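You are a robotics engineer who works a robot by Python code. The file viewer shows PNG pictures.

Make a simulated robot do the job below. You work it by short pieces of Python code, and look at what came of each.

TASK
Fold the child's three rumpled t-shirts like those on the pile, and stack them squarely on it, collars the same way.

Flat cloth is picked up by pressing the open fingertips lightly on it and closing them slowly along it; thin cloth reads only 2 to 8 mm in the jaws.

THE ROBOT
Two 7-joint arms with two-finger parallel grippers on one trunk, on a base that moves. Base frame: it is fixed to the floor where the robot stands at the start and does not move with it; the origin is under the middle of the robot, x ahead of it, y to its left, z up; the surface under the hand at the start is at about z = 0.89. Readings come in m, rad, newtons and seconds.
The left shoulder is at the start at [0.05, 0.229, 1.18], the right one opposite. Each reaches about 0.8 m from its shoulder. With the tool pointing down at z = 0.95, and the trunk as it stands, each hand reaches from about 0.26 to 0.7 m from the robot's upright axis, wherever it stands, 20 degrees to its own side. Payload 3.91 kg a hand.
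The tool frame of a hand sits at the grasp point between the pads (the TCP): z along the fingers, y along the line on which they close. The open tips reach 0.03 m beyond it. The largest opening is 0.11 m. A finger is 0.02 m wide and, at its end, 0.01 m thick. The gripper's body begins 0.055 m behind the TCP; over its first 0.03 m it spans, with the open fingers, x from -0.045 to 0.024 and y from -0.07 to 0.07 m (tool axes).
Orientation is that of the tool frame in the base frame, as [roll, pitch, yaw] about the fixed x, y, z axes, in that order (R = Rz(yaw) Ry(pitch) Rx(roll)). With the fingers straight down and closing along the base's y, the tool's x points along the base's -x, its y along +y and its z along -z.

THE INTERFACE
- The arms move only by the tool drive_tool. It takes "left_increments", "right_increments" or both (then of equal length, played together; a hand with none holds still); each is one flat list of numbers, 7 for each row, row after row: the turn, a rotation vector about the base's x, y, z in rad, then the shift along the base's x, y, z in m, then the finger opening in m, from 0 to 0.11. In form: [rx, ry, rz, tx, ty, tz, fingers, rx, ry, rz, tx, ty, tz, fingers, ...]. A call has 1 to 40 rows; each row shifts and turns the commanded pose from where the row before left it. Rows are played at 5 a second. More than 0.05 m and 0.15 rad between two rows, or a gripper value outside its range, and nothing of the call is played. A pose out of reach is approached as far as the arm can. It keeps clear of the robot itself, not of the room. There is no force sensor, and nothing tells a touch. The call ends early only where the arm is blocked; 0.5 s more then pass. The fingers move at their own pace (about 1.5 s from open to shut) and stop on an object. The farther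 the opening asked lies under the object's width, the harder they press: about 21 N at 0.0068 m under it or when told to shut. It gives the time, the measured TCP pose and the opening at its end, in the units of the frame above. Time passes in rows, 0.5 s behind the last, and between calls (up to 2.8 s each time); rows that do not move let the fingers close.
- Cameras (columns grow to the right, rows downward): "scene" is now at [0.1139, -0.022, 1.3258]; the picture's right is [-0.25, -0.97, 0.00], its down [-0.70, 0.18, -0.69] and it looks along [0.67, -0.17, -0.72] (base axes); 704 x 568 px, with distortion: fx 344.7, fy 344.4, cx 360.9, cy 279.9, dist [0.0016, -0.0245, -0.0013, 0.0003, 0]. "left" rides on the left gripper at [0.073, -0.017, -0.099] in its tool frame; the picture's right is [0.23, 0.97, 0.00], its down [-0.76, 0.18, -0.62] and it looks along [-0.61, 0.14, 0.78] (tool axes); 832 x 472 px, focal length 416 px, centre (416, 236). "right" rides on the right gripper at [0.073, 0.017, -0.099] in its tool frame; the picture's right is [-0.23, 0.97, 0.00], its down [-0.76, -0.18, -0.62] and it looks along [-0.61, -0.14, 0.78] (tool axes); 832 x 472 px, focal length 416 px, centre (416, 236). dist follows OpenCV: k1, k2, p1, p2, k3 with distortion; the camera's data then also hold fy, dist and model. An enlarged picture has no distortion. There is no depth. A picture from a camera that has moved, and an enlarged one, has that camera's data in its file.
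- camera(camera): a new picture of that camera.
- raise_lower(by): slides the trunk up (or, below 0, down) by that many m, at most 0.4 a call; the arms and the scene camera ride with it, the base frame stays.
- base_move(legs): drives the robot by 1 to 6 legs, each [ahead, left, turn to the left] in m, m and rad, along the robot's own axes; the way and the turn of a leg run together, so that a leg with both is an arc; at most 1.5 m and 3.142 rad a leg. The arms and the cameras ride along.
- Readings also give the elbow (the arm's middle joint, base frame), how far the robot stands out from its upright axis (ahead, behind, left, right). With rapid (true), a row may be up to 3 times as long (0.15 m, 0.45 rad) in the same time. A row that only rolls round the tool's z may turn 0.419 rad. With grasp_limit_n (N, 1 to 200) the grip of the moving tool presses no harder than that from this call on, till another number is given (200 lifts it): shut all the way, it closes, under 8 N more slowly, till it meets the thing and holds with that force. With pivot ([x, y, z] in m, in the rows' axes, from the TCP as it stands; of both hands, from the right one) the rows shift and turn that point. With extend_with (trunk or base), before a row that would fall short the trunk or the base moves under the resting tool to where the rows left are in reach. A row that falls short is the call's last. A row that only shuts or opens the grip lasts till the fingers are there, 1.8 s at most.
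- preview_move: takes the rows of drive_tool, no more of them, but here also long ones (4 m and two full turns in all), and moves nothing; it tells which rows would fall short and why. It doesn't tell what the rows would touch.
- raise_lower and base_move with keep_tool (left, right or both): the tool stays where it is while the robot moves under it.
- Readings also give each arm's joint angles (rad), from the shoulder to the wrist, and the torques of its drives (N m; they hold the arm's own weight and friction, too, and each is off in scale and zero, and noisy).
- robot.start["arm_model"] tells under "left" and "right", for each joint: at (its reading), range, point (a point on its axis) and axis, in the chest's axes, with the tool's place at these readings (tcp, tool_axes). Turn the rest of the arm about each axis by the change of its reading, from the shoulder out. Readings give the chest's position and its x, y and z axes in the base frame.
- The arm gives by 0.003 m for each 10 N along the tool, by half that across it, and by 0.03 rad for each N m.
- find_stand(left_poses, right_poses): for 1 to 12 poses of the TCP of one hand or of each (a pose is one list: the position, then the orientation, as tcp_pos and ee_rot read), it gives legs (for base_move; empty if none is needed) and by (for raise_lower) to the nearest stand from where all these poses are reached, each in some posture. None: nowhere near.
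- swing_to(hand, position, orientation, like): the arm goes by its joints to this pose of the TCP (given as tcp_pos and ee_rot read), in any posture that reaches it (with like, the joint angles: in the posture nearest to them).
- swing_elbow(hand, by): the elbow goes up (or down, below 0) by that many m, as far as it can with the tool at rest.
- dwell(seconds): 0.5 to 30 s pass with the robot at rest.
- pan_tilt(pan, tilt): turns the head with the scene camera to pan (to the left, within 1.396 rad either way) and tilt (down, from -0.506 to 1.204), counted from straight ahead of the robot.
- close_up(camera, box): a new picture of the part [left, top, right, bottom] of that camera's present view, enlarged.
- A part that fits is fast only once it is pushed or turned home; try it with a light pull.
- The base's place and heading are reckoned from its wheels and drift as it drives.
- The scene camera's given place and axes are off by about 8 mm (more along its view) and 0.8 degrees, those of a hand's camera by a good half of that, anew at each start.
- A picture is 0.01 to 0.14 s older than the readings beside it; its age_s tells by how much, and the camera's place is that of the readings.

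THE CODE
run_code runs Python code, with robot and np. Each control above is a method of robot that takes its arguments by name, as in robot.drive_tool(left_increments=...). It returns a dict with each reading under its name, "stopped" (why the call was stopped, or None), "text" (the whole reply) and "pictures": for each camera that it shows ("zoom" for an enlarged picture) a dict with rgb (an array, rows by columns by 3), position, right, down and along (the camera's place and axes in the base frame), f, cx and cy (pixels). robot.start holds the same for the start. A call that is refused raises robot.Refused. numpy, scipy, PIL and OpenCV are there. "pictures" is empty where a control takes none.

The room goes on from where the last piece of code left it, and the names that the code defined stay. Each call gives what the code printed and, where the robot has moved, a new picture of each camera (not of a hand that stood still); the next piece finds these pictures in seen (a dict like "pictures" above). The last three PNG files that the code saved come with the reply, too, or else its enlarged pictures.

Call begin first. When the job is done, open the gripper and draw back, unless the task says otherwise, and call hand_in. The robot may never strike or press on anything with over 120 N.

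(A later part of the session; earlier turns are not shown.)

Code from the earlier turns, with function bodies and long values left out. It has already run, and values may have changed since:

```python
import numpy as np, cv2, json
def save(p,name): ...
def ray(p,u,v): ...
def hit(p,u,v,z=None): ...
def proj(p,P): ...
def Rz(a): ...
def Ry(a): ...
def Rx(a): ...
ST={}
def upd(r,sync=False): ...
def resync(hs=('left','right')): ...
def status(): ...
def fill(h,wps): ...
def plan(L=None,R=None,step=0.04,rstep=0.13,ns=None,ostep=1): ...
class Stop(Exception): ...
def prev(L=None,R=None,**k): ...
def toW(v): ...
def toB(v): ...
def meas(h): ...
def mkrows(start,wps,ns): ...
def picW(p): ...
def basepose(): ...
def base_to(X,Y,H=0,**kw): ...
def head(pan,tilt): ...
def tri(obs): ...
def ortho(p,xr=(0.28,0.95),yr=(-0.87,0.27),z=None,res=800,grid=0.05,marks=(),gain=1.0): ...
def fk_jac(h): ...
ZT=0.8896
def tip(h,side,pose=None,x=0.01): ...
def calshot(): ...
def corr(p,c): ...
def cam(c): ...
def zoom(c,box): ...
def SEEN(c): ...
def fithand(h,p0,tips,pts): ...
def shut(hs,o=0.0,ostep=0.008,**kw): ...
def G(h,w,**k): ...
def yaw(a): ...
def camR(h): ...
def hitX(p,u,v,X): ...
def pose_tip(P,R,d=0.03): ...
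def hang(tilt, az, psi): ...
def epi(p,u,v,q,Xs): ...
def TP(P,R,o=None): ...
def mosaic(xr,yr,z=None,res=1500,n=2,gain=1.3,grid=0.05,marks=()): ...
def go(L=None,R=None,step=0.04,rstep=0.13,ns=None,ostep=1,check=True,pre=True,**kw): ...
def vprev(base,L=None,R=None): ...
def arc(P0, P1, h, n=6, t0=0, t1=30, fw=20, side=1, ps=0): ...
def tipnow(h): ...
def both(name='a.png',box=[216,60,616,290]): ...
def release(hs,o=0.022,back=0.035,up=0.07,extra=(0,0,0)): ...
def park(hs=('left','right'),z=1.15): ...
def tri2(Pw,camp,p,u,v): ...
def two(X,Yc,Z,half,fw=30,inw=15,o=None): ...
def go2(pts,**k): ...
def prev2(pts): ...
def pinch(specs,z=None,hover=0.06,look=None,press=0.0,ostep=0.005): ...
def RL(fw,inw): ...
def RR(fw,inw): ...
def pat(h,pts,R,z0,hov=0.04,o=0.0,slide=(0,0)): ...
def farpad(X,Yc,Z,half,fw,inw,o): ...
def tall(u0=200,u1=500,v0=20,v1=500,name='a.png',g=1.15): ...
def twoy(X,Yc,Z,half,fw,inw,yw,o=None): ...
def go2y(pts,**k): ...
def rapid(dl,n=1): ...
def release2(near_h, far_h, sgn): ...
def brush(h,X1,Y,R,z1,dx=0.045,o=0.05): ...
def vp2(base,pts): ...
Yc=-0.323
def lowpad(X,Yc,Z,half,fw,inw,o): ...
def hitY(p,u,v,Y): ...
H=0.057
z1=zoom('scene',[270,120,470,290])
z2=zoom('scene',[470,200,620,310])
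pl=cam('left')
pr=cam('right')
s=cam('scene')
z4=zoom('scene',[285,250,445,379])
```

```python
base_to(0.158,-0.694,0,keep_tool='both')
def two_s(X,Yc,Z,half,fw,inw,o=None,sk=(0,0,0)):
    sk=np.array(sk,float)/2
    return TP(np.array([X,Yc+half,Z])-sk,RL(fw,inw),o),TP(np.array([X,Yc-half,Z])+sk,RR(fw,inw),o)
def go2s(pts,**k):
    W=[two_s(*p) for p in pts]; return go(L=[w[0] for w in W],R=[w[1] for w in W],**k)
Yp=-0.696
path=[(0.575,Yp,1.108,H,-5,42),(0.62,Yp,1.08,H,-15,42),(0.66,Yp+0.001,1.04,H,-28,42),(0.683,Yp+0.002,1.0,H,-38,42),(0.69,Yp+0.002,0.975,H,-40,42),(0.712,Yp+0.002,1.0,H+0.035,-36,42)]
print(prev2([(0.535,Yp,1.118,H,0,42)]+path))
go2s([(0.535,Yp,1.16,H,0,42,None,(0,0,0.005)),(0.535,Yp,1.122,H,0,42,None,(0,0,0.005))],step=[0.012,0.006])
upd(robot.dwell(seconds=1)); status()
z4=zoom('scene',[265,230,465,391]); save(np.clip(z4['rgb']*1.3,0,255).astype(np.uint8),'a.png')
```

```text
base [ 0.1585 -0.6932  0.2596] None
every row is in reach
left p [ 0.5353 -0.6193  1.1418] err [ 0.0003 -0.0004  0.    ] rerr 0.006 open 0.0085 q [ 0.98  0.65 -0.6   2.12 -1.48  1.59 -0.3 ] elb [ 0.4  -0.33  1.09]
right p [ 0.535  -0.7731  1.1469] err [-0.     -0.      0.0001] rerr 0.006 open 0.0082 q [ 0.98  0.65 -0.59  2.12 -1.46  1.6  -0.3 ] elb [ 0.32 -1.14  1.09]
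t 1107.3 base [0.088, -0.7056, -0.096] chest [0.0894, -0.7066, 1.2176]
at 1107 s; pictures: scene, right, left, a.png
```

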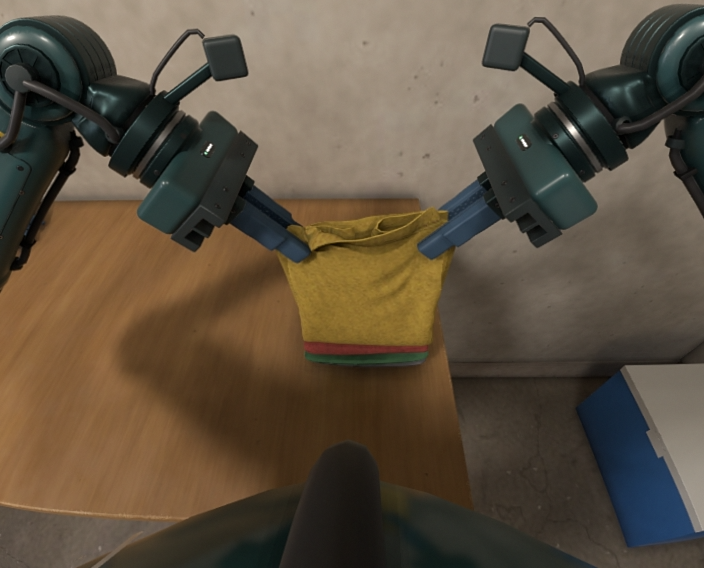

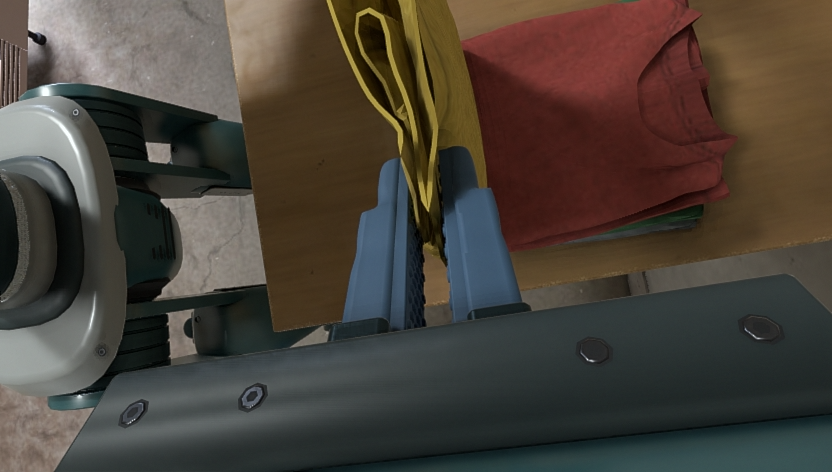

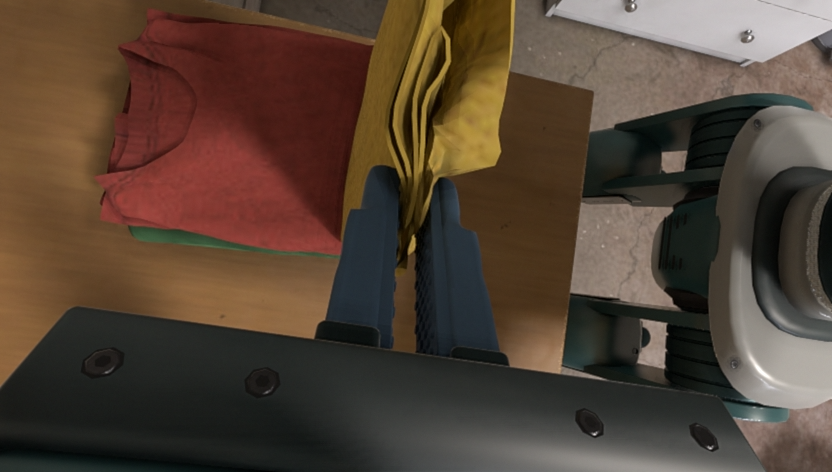

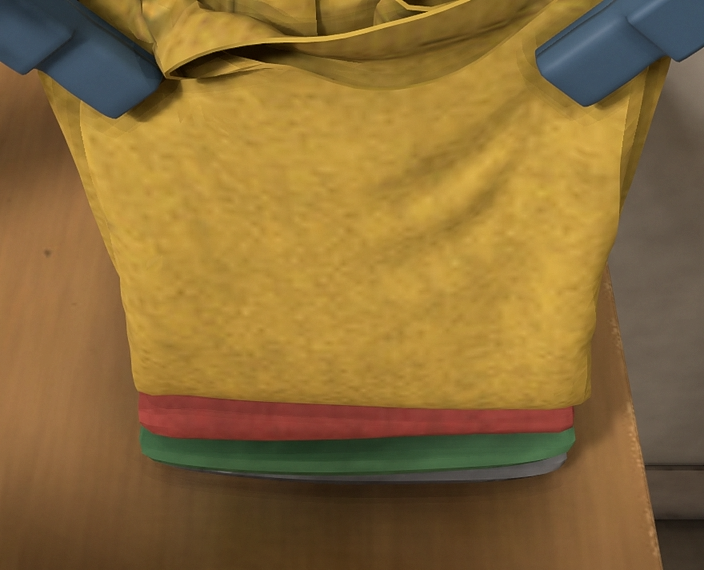

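```python
go2s([(0.538,Yp+0.001,1.112,H,0,42,None,(0,0,0.005)),(0.572,Yp+0.001,1.104,H,-6,42,None,(0.001,0,0.005)),(0.615,Yp+0.001,1.08,H,-15,42,None,(0.003,0,0.004)),(0.652,Yp+0.001,1.042,H,-26,42,None,(0.004,0,0.002))],step=0.008)
z4=zoom('scene',[265,210,465,371]); save(np.clip(z4['rgb']*1.3,0,255).astype(np.uint8),'a.png')
```

```text
at 1112 s; pictures: scene, right, left, a.png
```

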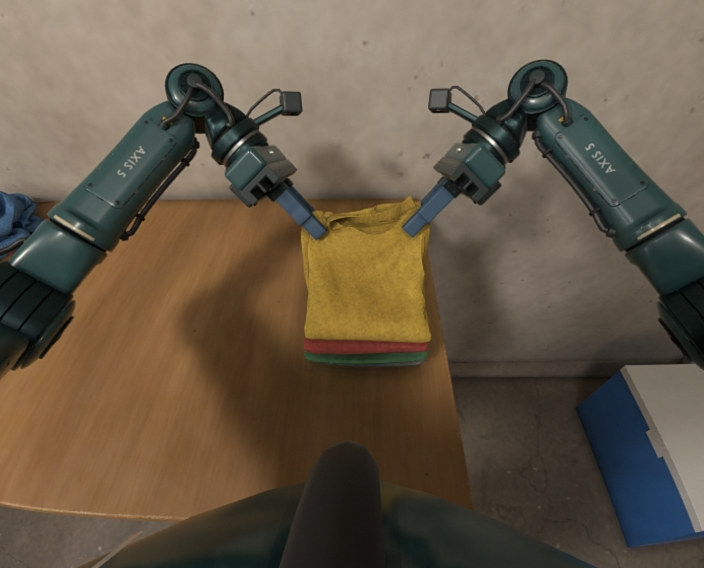

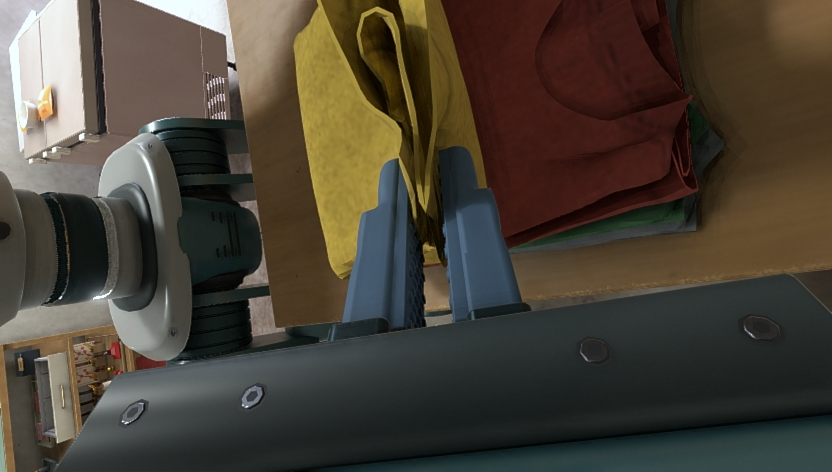

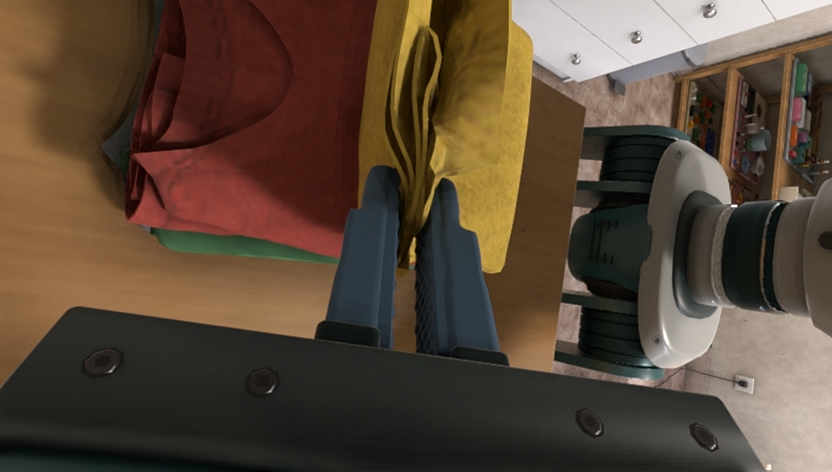

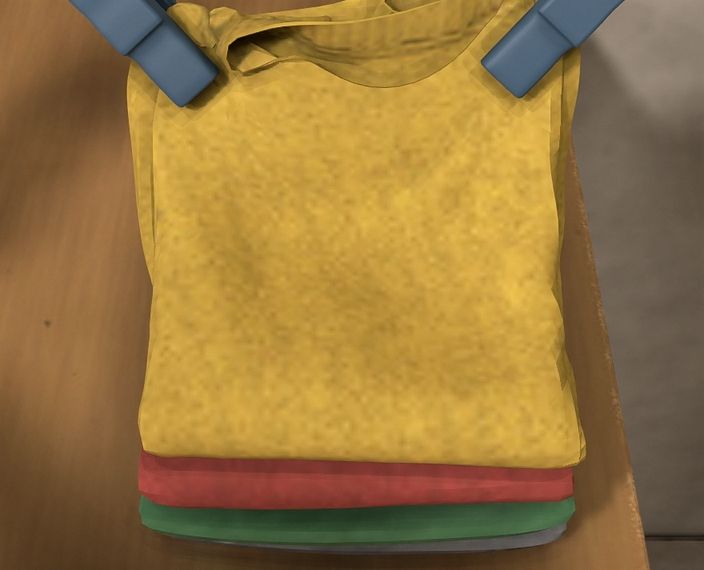

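```python
go2s([(0.676,Yp+0.002,1.005,H,-36,42,None,(0.004,0,0.001)),(0.687,Yp+0.002,0.974,H,-41,42,None,(0.004,0,0))],step=0.006)
status()
z4=zoom('scene',[265,210,465,371]); save(np.clip(z4['rgb']*1.3,0,255).astype(np.uint8),'a.png')
```

```text
left p [ 0.6984 -0.617   0.9921] err [-0.0013 -0.0001  0.0013] rerr 0.005 open 0.0086 q [ 1.18  0.18 -0.84  0.59 -1.38  1.88 -0.87] elb [ 0.45 -0.48  1.11]
right p [ 0.7025 -0.7707  0.9905] err [-0.0011  0.0004 -0.0003] rerr 0.003 open 0.0083 q [ 1.19  0.16 -0.84  0.54 -1.39  1.87 -0.89] elb [ 0.4  -1.    1.11]
t 1115.8 base [0.088, -0.7056, -0.096] chest [0.0894, -0.7066, 1.2176]
at 1116 s; pictures: scene, right, left, a.png
```

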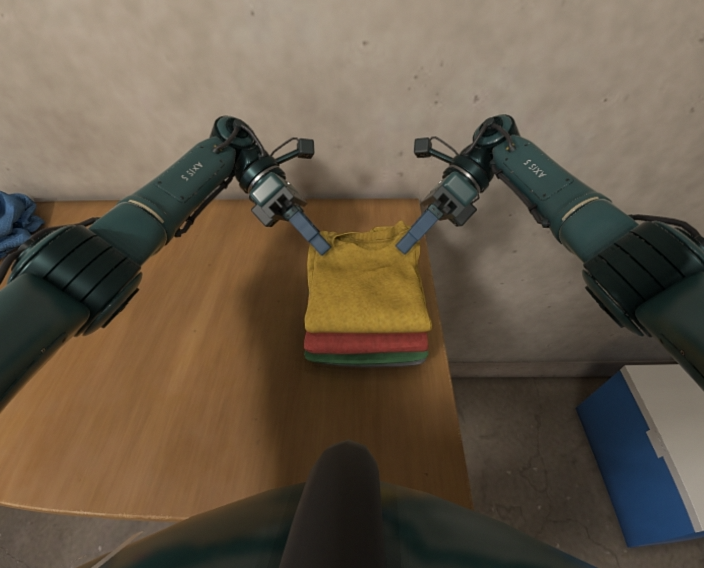

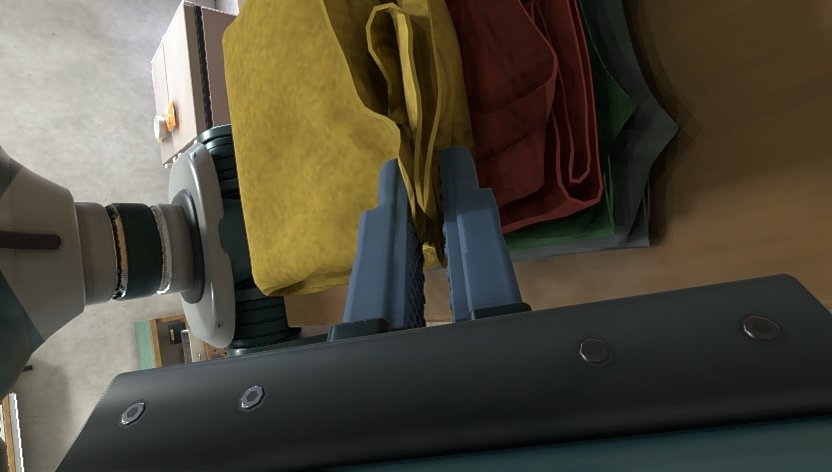

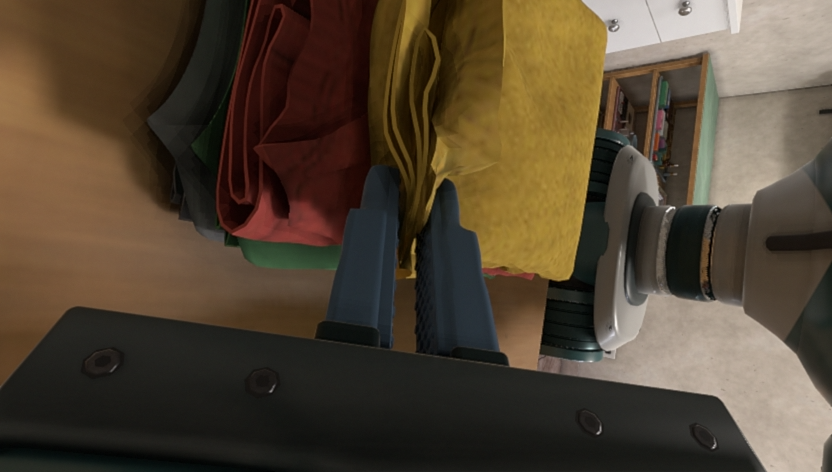

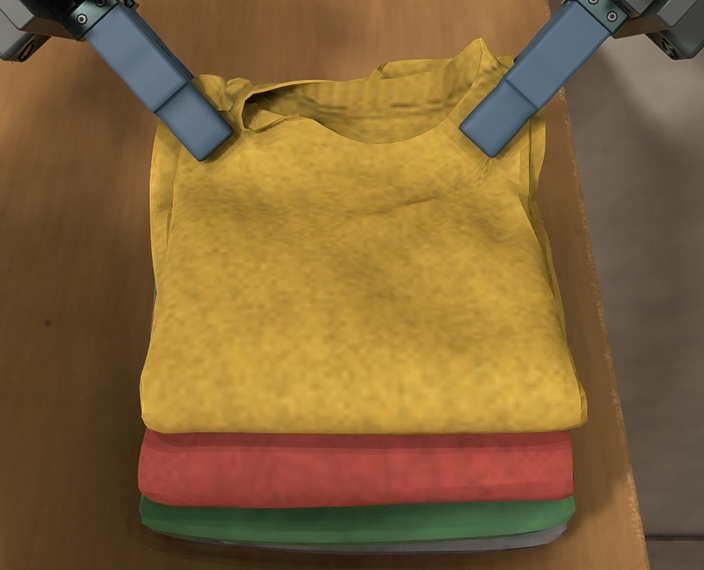

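```python
print(hit(z4,360,432,0.966),hit(z4,360,505,0.94),hit(z4,360,535,0.921))
sk=(0.004,0,0); Y2=Yp+0.002
go2s([(0.682,Y2,0.972,H,-42,42,None,sk)],step=0.004)
go2s([(0.680,Y2,0.976,H,-42,42,0.02,sk),(0.680,Y2,0.976,H,-42,42,0.02,sk),(0.695,Y2,0.984,H+0.025,-42,42,0.022,sk),(0.703,Y2,0.992,H+0.05,-40,42,0.024,sk),(0.68,Y2,1.06,H+0.08,-20,35,0.04,sk)],ns=[3,1,6,4,4])
z4=zoom('scene',[265,210,465,371]); save(np.clip(z4['rgb']*1.3,0,255).astype(np.uint8),'a.png')
save(ortho([z4],(0.48,0.80),(-0.83,-0.57),z=0.975,res=2000,gain=1.3),'m.png')
```

```text
[ 0.5381 -0.6999  0.966 ] [ 0.5218 -0.7001  0.94  ] [ 0.5193 -0.7002  0.921 ]
at 1122 s; pictures: scene, right, left, a.png, m.png
```

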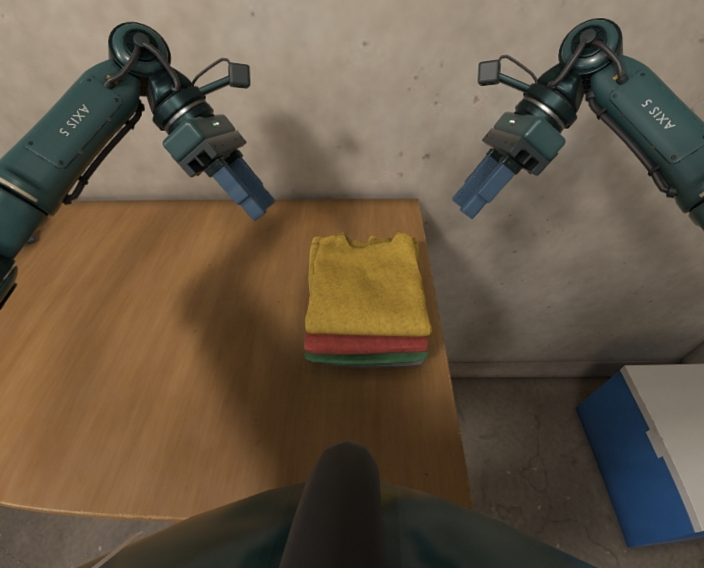

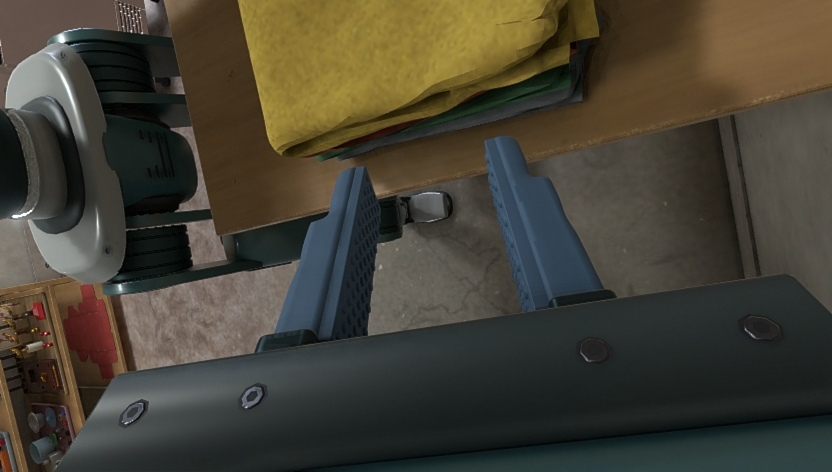

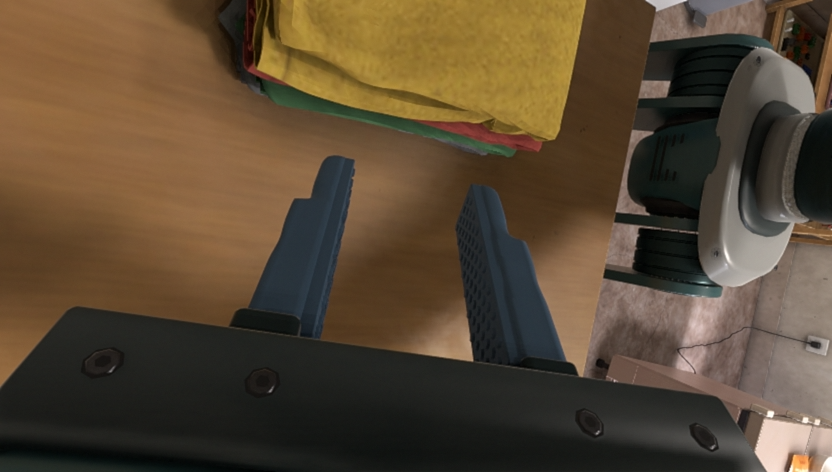

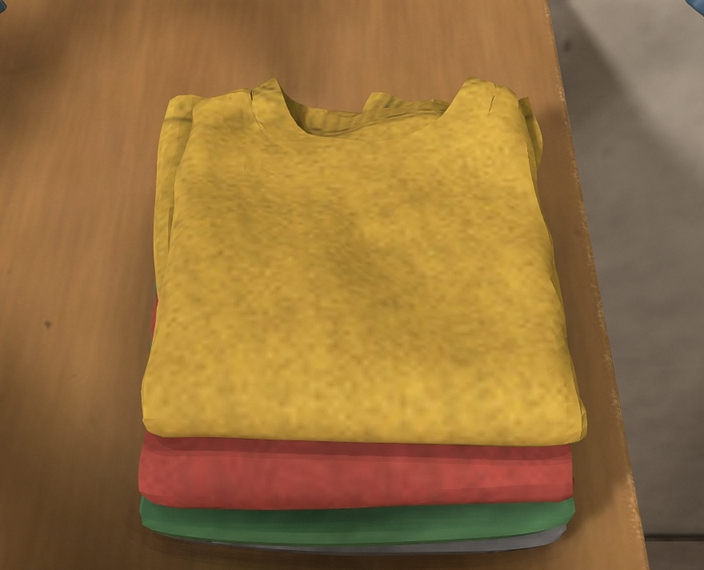

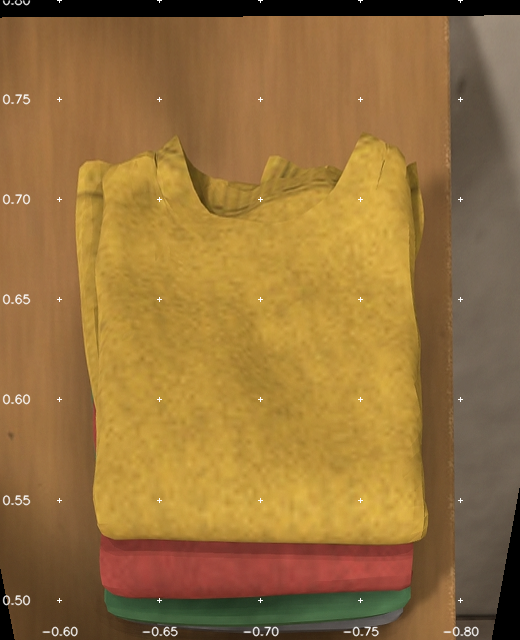

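```python
def pat2(X,Yc,z,half,inw,o=0.11,hov=0.045):
    go2([(X,Yc,z+hov,half,0,inw,o),(X,Yc,z+0.022,half,0,inw,o),(X,Yc,z,half,0,inw,o),(X,Yc,z,half,0,inw,o),(X,Yc,z+hov,half,0,inw,o)],ns=[0,2,5,1,3])
go2([(0.62,-0.697,1.06,0.08,0,25,0.11)])
pat2(0.607,-0.698,0.969,0.06,25)
pat2(0.607,-0.698,0.971,0.024,38)
pat2(0.645,-0.697,0.969,0.06,25)
go2([(0.62,-0.697,1.12,0.07,0,30,0.11)])
pl=cam('left'); pr=cam('right')
save(np.hstack([ortho([q],(0.48,0.80),(-0.83,-0.57),z=0.975,res=1500,gain=1.3) for q in (pl,pr)]),'m.png')
z4=zoom('scene',[265,210,465,371]); save(np.clip(z4['rgb']*1.3,0,255).astype(np.uint8),'a.png')
```

```text
at 1134 s; pictures: scene, right, left, m.png, a.png
```

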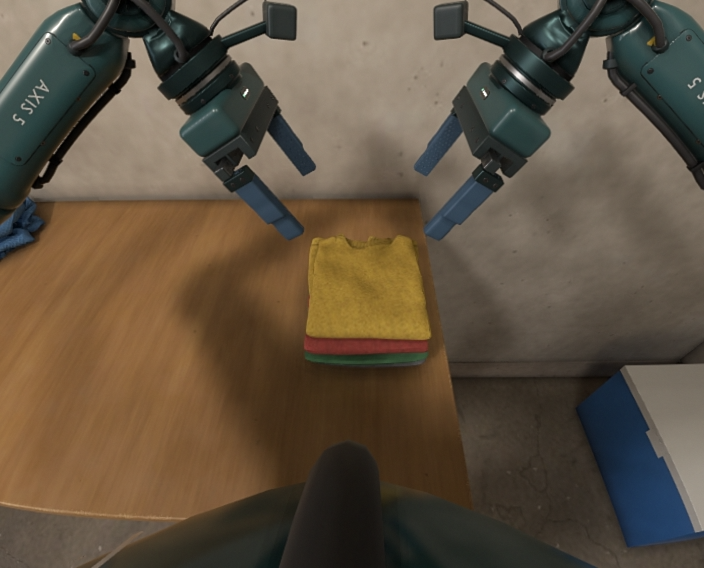

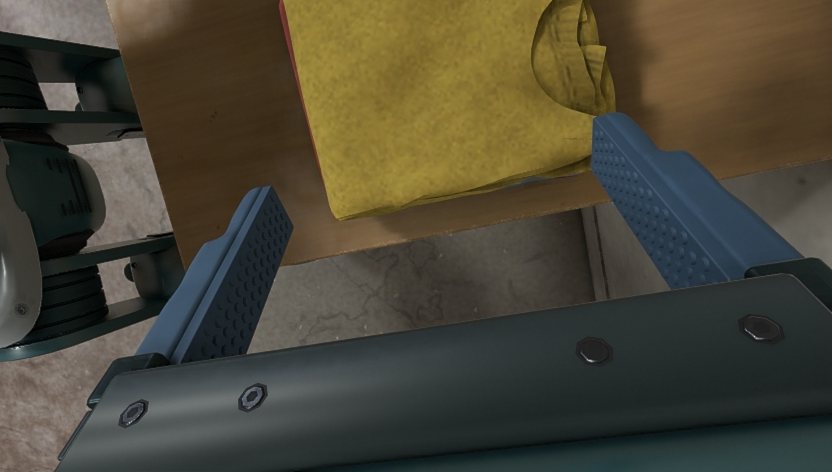

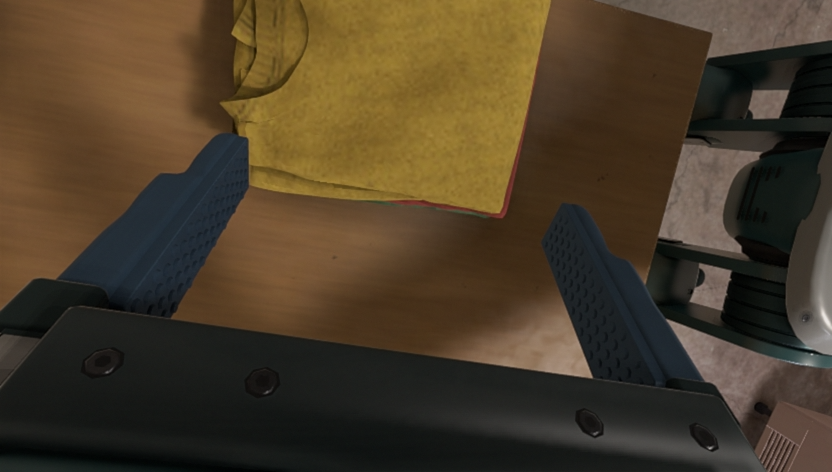

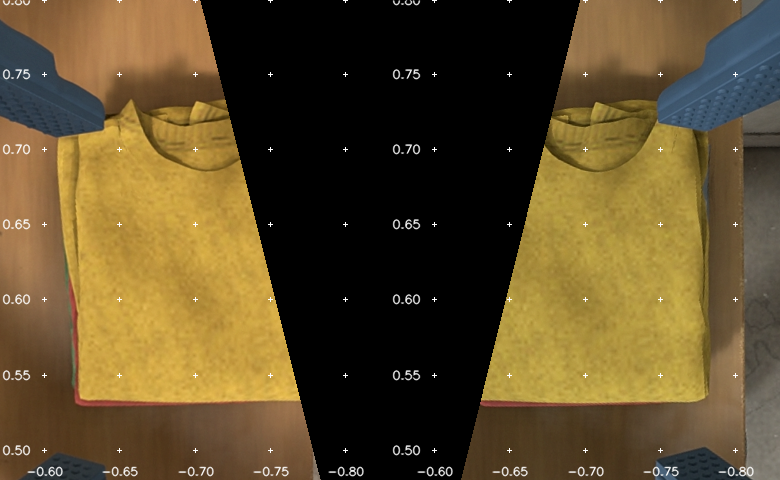

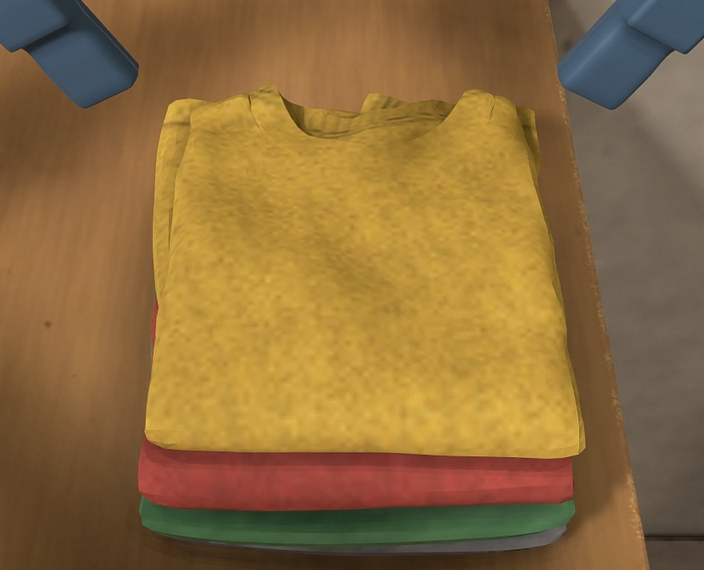

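```python
go2([(0.58,-0.697,1.18,0.15,0,25,0.06)])
base_to(0.05,-0.694,0)
for h in ('left','right'):
    r=upd(robot.swing_elbow(hand=h,by=0.12))
park(z=1.2); status()
base_to(0.10,-0.10,0)
head(0.35,0.72)
s=cam('scene'); uv=proj(s,[[0.78,0.1,0.92]])[0]; print(uv)
zb1=zoom('scene',[uv[0]-85,uv[1]-68,uv[0]+85,uv[1]+68]); save(np.clip(zb1['rgb']*1.4,0,255).astype(np.uint8),'a.png')
```

```text
base [ 0.0472 -0.6922 -0.1415] None
left p [ 0.4058 -0.3335  1.1976] err [-0.002  -0.0004 -0.0024] rerr 0.003 open 0.0599 q [ 2.14  1.46 -1.62  1.97 -1.18  1.78 -1.83] elb [ 0.13 -0.17  1.25]
right p [ 0.4047 -1.0542  1.2012] err [-0.0013 -0.0011  0.0012] rerr 0.004 open 0.06 q [ 2.15  1.45 -1.62  1.97 -1.16  1.78 -1.82] elb [ 0.02 -1.24  1.25]
t 1142.2 base [-0.0228, -0.6934, -0.103] chest [-0.0219, -0.6951, 1.22]
base [ 0.0978 -0.108   0.145 ] None
[379.7406 260.2677]
at 1149 s; pictures: scene, right, left, a.png
```

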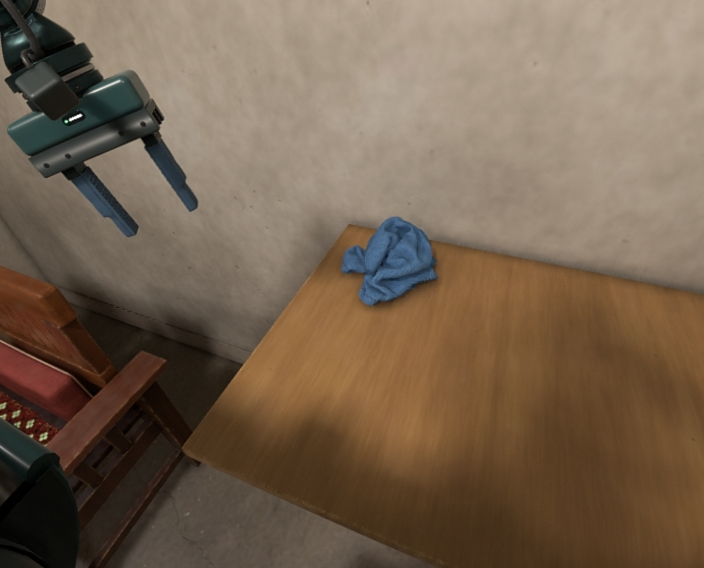

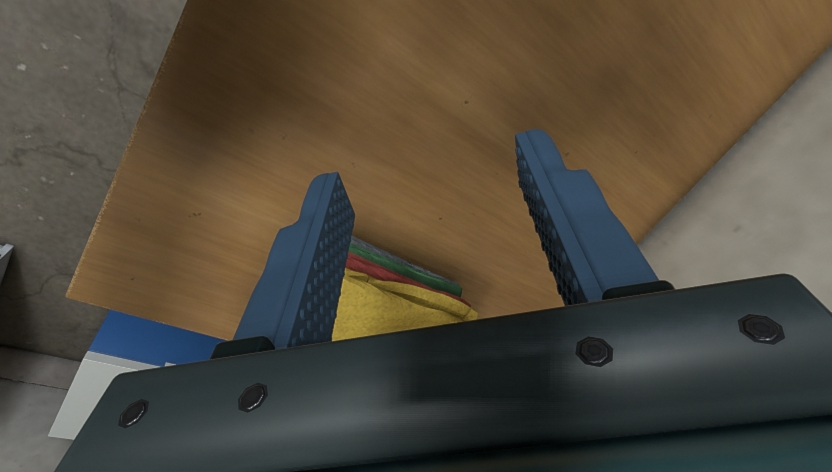

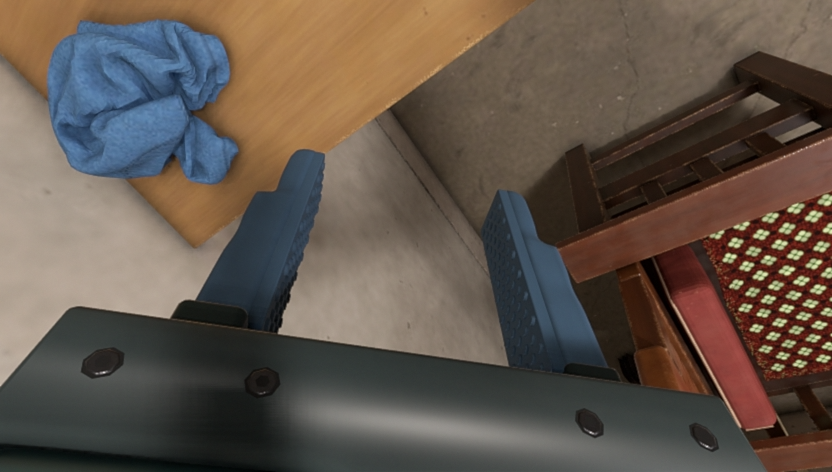

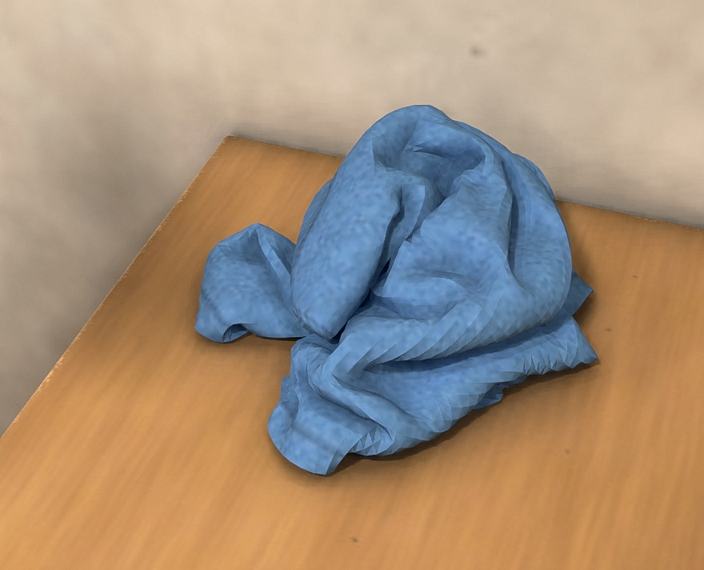

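```python
base_to(0.145,-0.04,0)
G('left',[TP([0.50,0.30,1.2],hang(15,-60,40))])
w=[TP([0.55,-0.2,1.1],RR(10,30),0.11),TP([0.70,-0.04,1.0],RR(20,45),0.11)]
print(prev(R=w)); G('right',w)
pr=cam('right'); zr=zoom('right',[200,0,700,284]); save(np.clip(zr['rgb']*1.4,0,255).astype(np.uint8),'a.png')
s=cam('scene'); uv=proj(s,[[0.76,0.08,0.91]])[0]
zb2=zoom('scene',[uv[0]-75,uv[1]-60,uv[0]+75,uv[1]+60]); save(np.clip(zb2['rgb']*1.4,0,255).astype(np.uint8),'b.png')
```

```text
base [ 0.1456 -0.0385 -0.0842] None
every row is in reach
at 1155 s; pictures: scene, right, left, a.png, b.png
```

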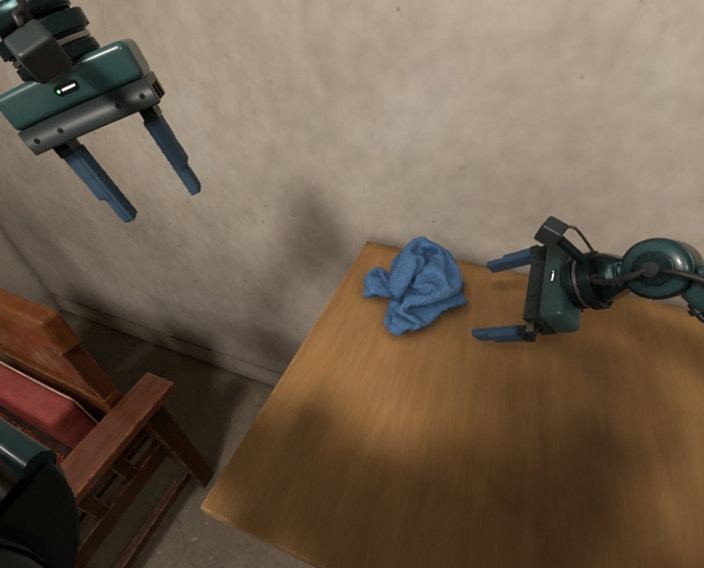

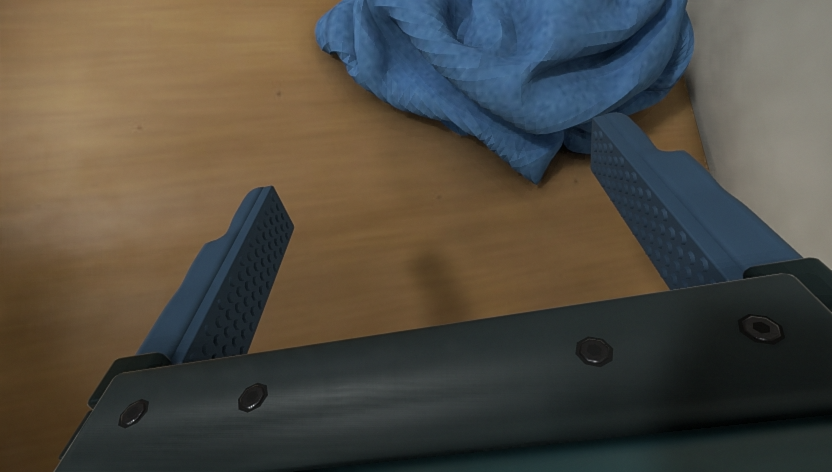

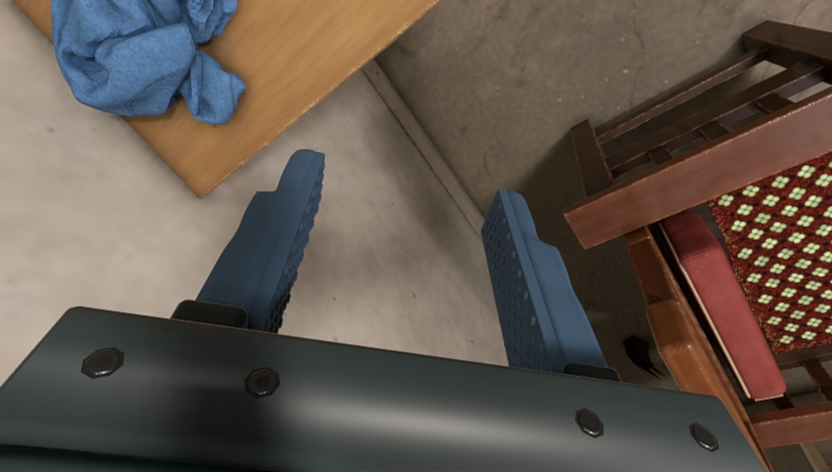

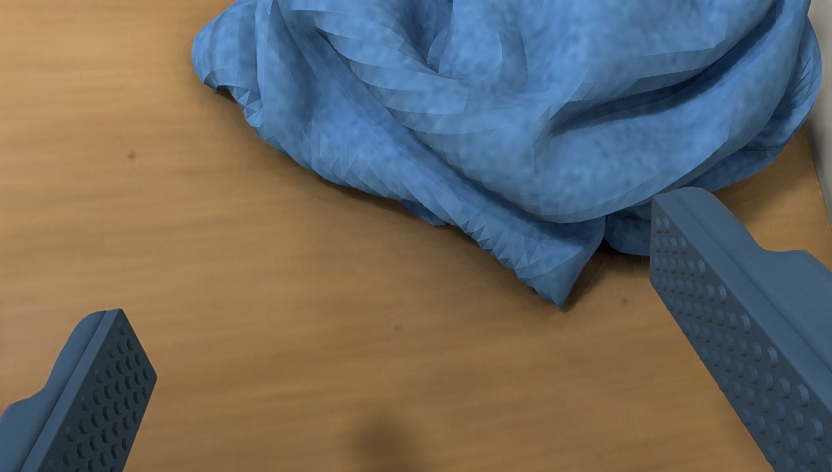

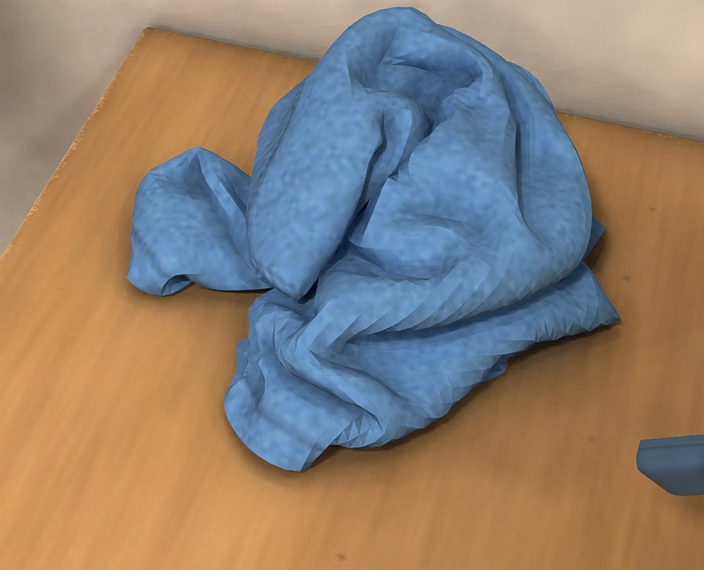

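```python
print('peak',tri([(zr,562,308),(zb2,620,320),(zb1,597,358)]))
print('cuff corner',tri([(zb2,303,470),(zb1,328,473),(zr,213,88)]))
pl=cam('left')
save(ortho([s,zb2],(0.62,0.92),(-0.06,0.24),z=ZT+0.012,res=2500,gain=1.4,grid=0.02),'m.png')
w=[TP([0.66,0.06,1.02],RR(5,30),0.11)]
print(prev(R=w)); G('right',w)
pr=cam('right'); zr2=zoom('right',[250,0,650,227]); save(np.clip(zr2['rgb']*1.4,0,255).astype(np.uint8),'a.png')
```

```text
peak (array([ 0.7941, -0.0245,  0.8974]), [0.0011, 0.0011, 0.0003])
cuff corner (array([0.675 , 0.077 , 0.8917]), [0.0008, 0.0002, 0.0009])
every row is in reach
at 1156 s; pictures: scene, right, m.png, a.png
```

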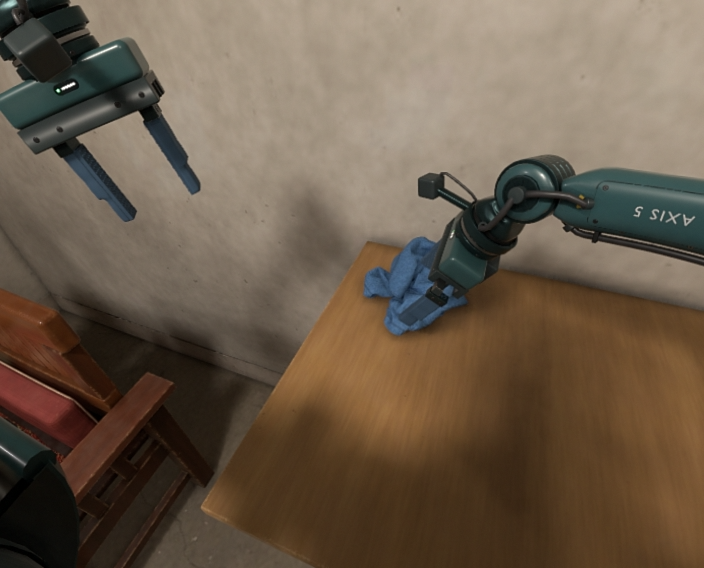

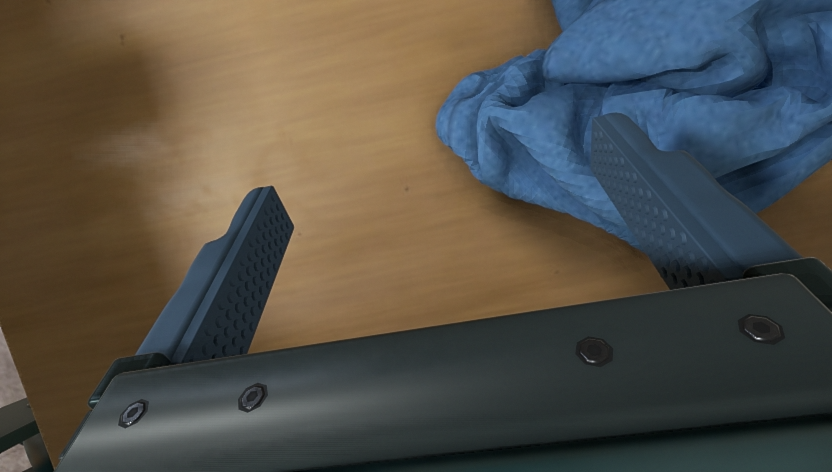

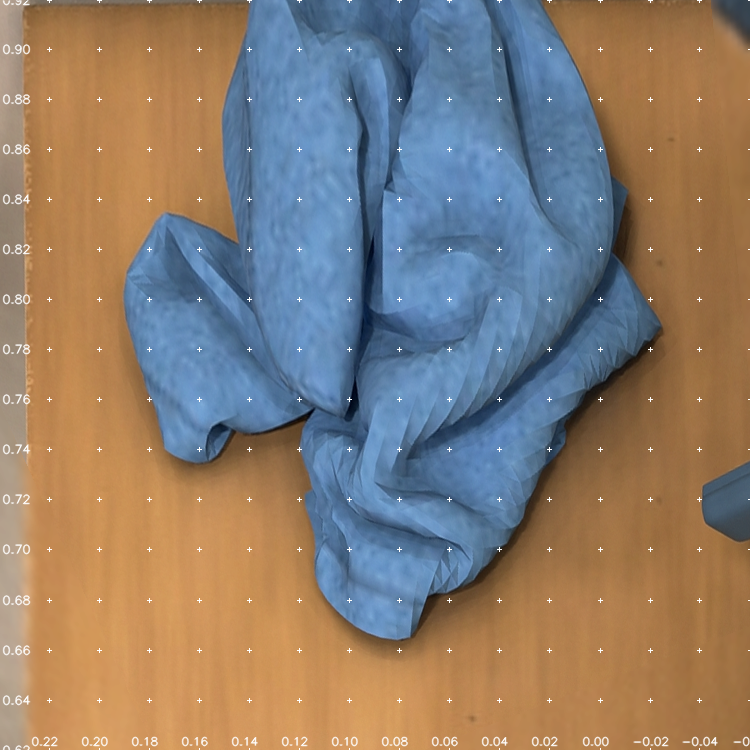

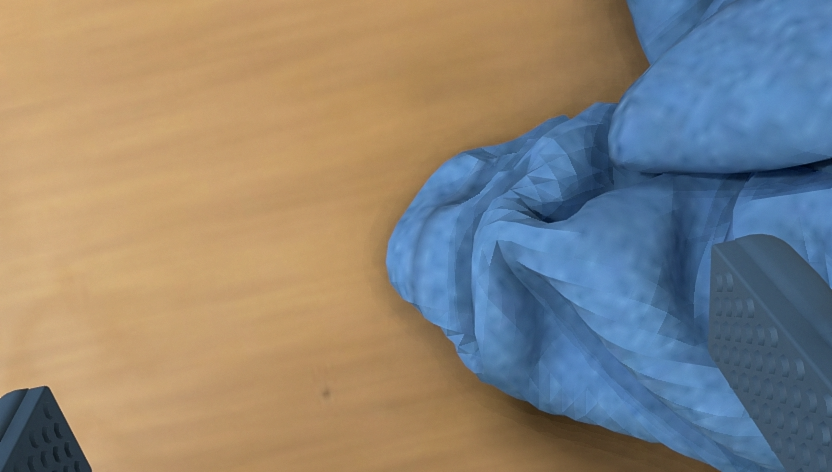

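```python
pinch({'right':((0.699,0.088),(-1,0),RR(3,20),0.045)},look=lambda:save(np.clip(zoom('right',[216,60,616,290])['rgb']*1.4,0,255).astype(np.uint8),'a.png'))
G('right',[TP([0.69,0.08,0.96],RR(3,20)),TP([0.66,0.02,1.12],RR(10,30)),TP([0.62,-0.06,1.28],RR(20,50))],step=0.025)
print(ST['right_opening']); head(0.1,0.55)
```

```text
pinch {'right': (0.0038, array([-0.0013,  0.0002,  0.0049]))}
0.0033
at 1171 s; pictures: scene, right, a.png
```

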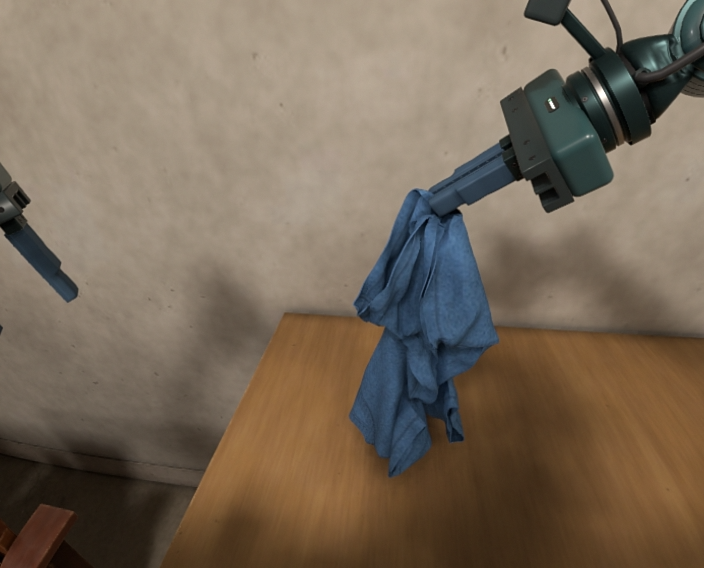

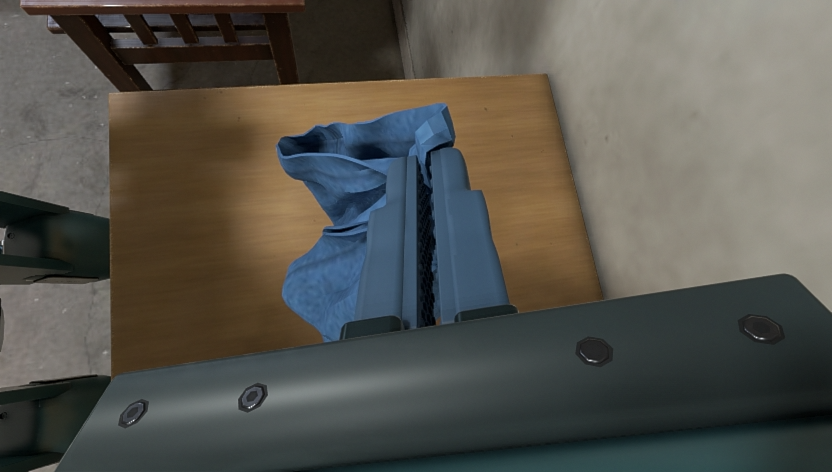

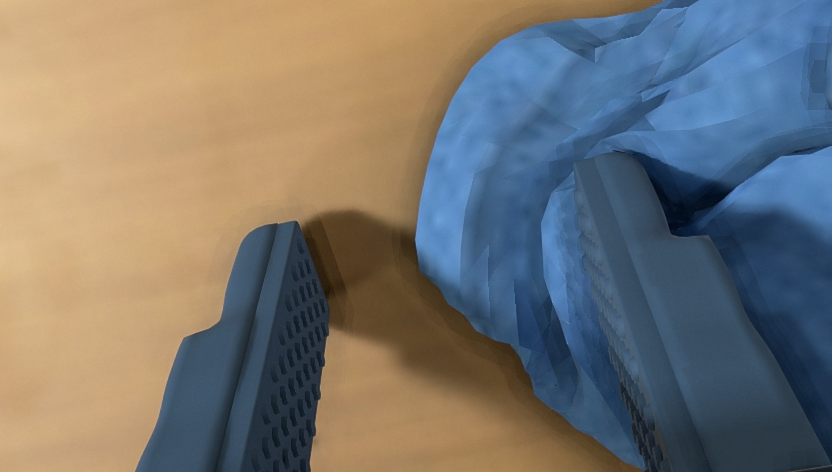

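```python
upd(robot.raise_lower(by=1.265-ST['chest position'][2]),True)
G('right',[TP([0.62,-0.07,1.42],RR(20,65)),TP([0.62,-0.06,1.48],RR(20,75))],step=0.025)
base_to(0.07,-0.33,0); head(0,0.45); upd(robot.dwell(seconds=1.5))
print(tipnow('right')); zs=tall(230,520,60,520)
```

```text
base [ 0.0658 -0.3322 -0.0842] None
[ 0.541  -0.3531  1.4815]
at 1182 s; pictures: scene, right, left, a.png
```

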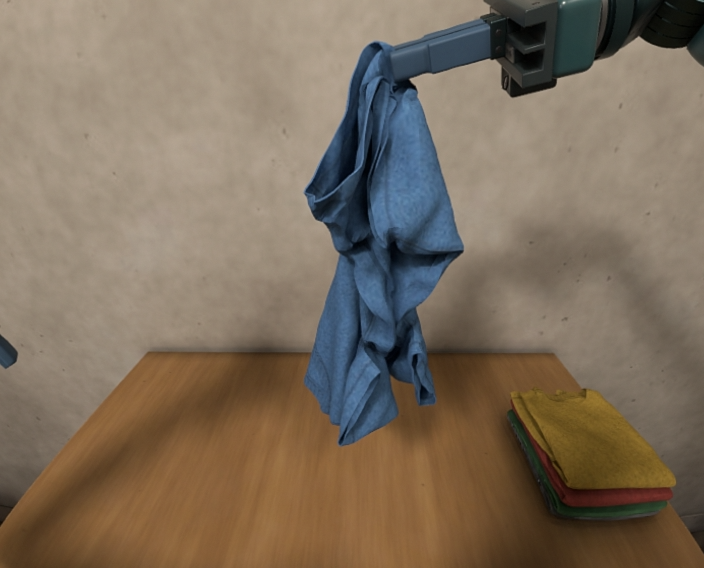

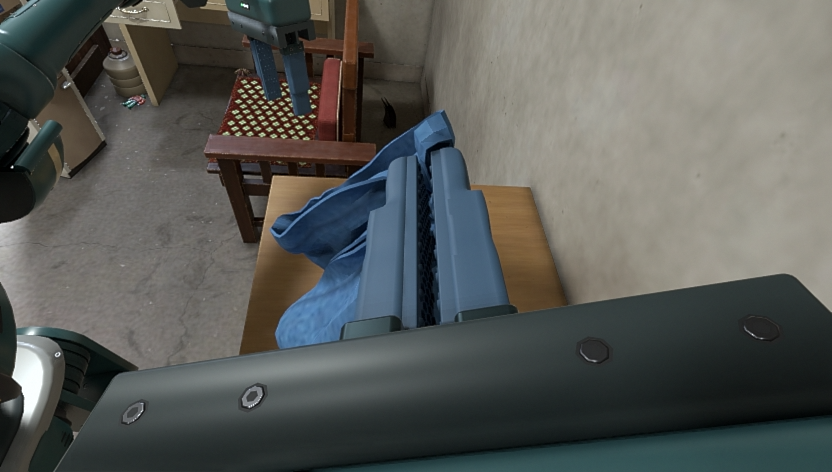

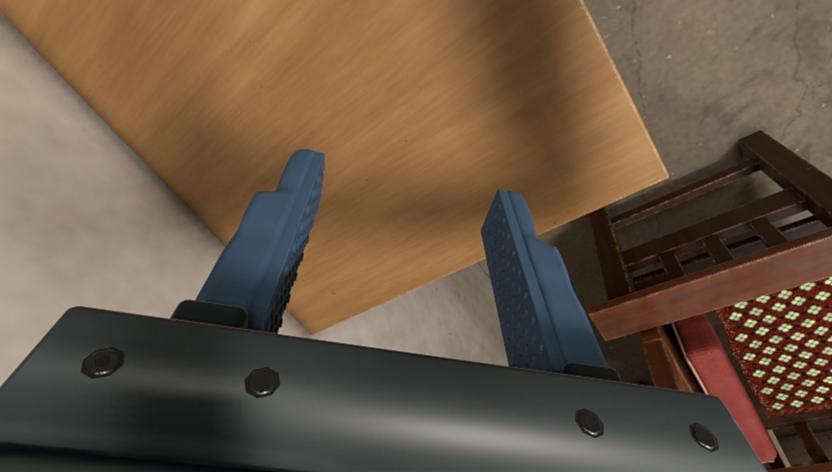

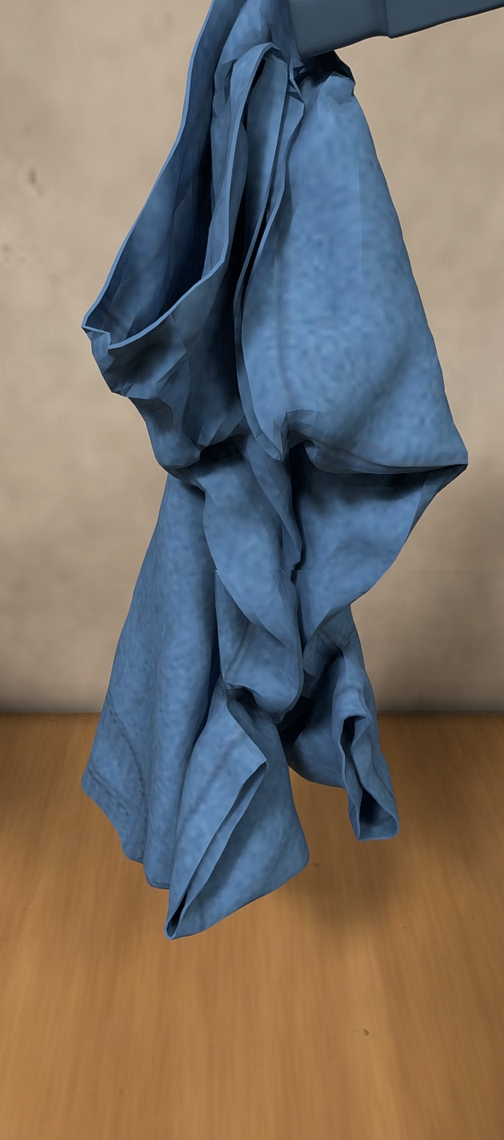

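```python
w=[TP([0.48,-0.05,1.12],RL(0,70),0.11),TP([0.52,-0.13,1.12],RL(0,108),0.11)]
print(prev(L=w)); G('left',w)
pl=cam('left'); zl=zoom('left',[200,0,640,250]); save(np.clip(zl['rgb']*1.4,0,255).astype(np.uint8),'b.png')
zs1=zoom('scene',[280,310,460,455]); save(np.clip(zs1['rgb']*1.4,0,255).astype(np.uint8),'a.png')
```

```text
every row is in reach
at 1188 s; pictures: scene, left, b.png, a.png
```

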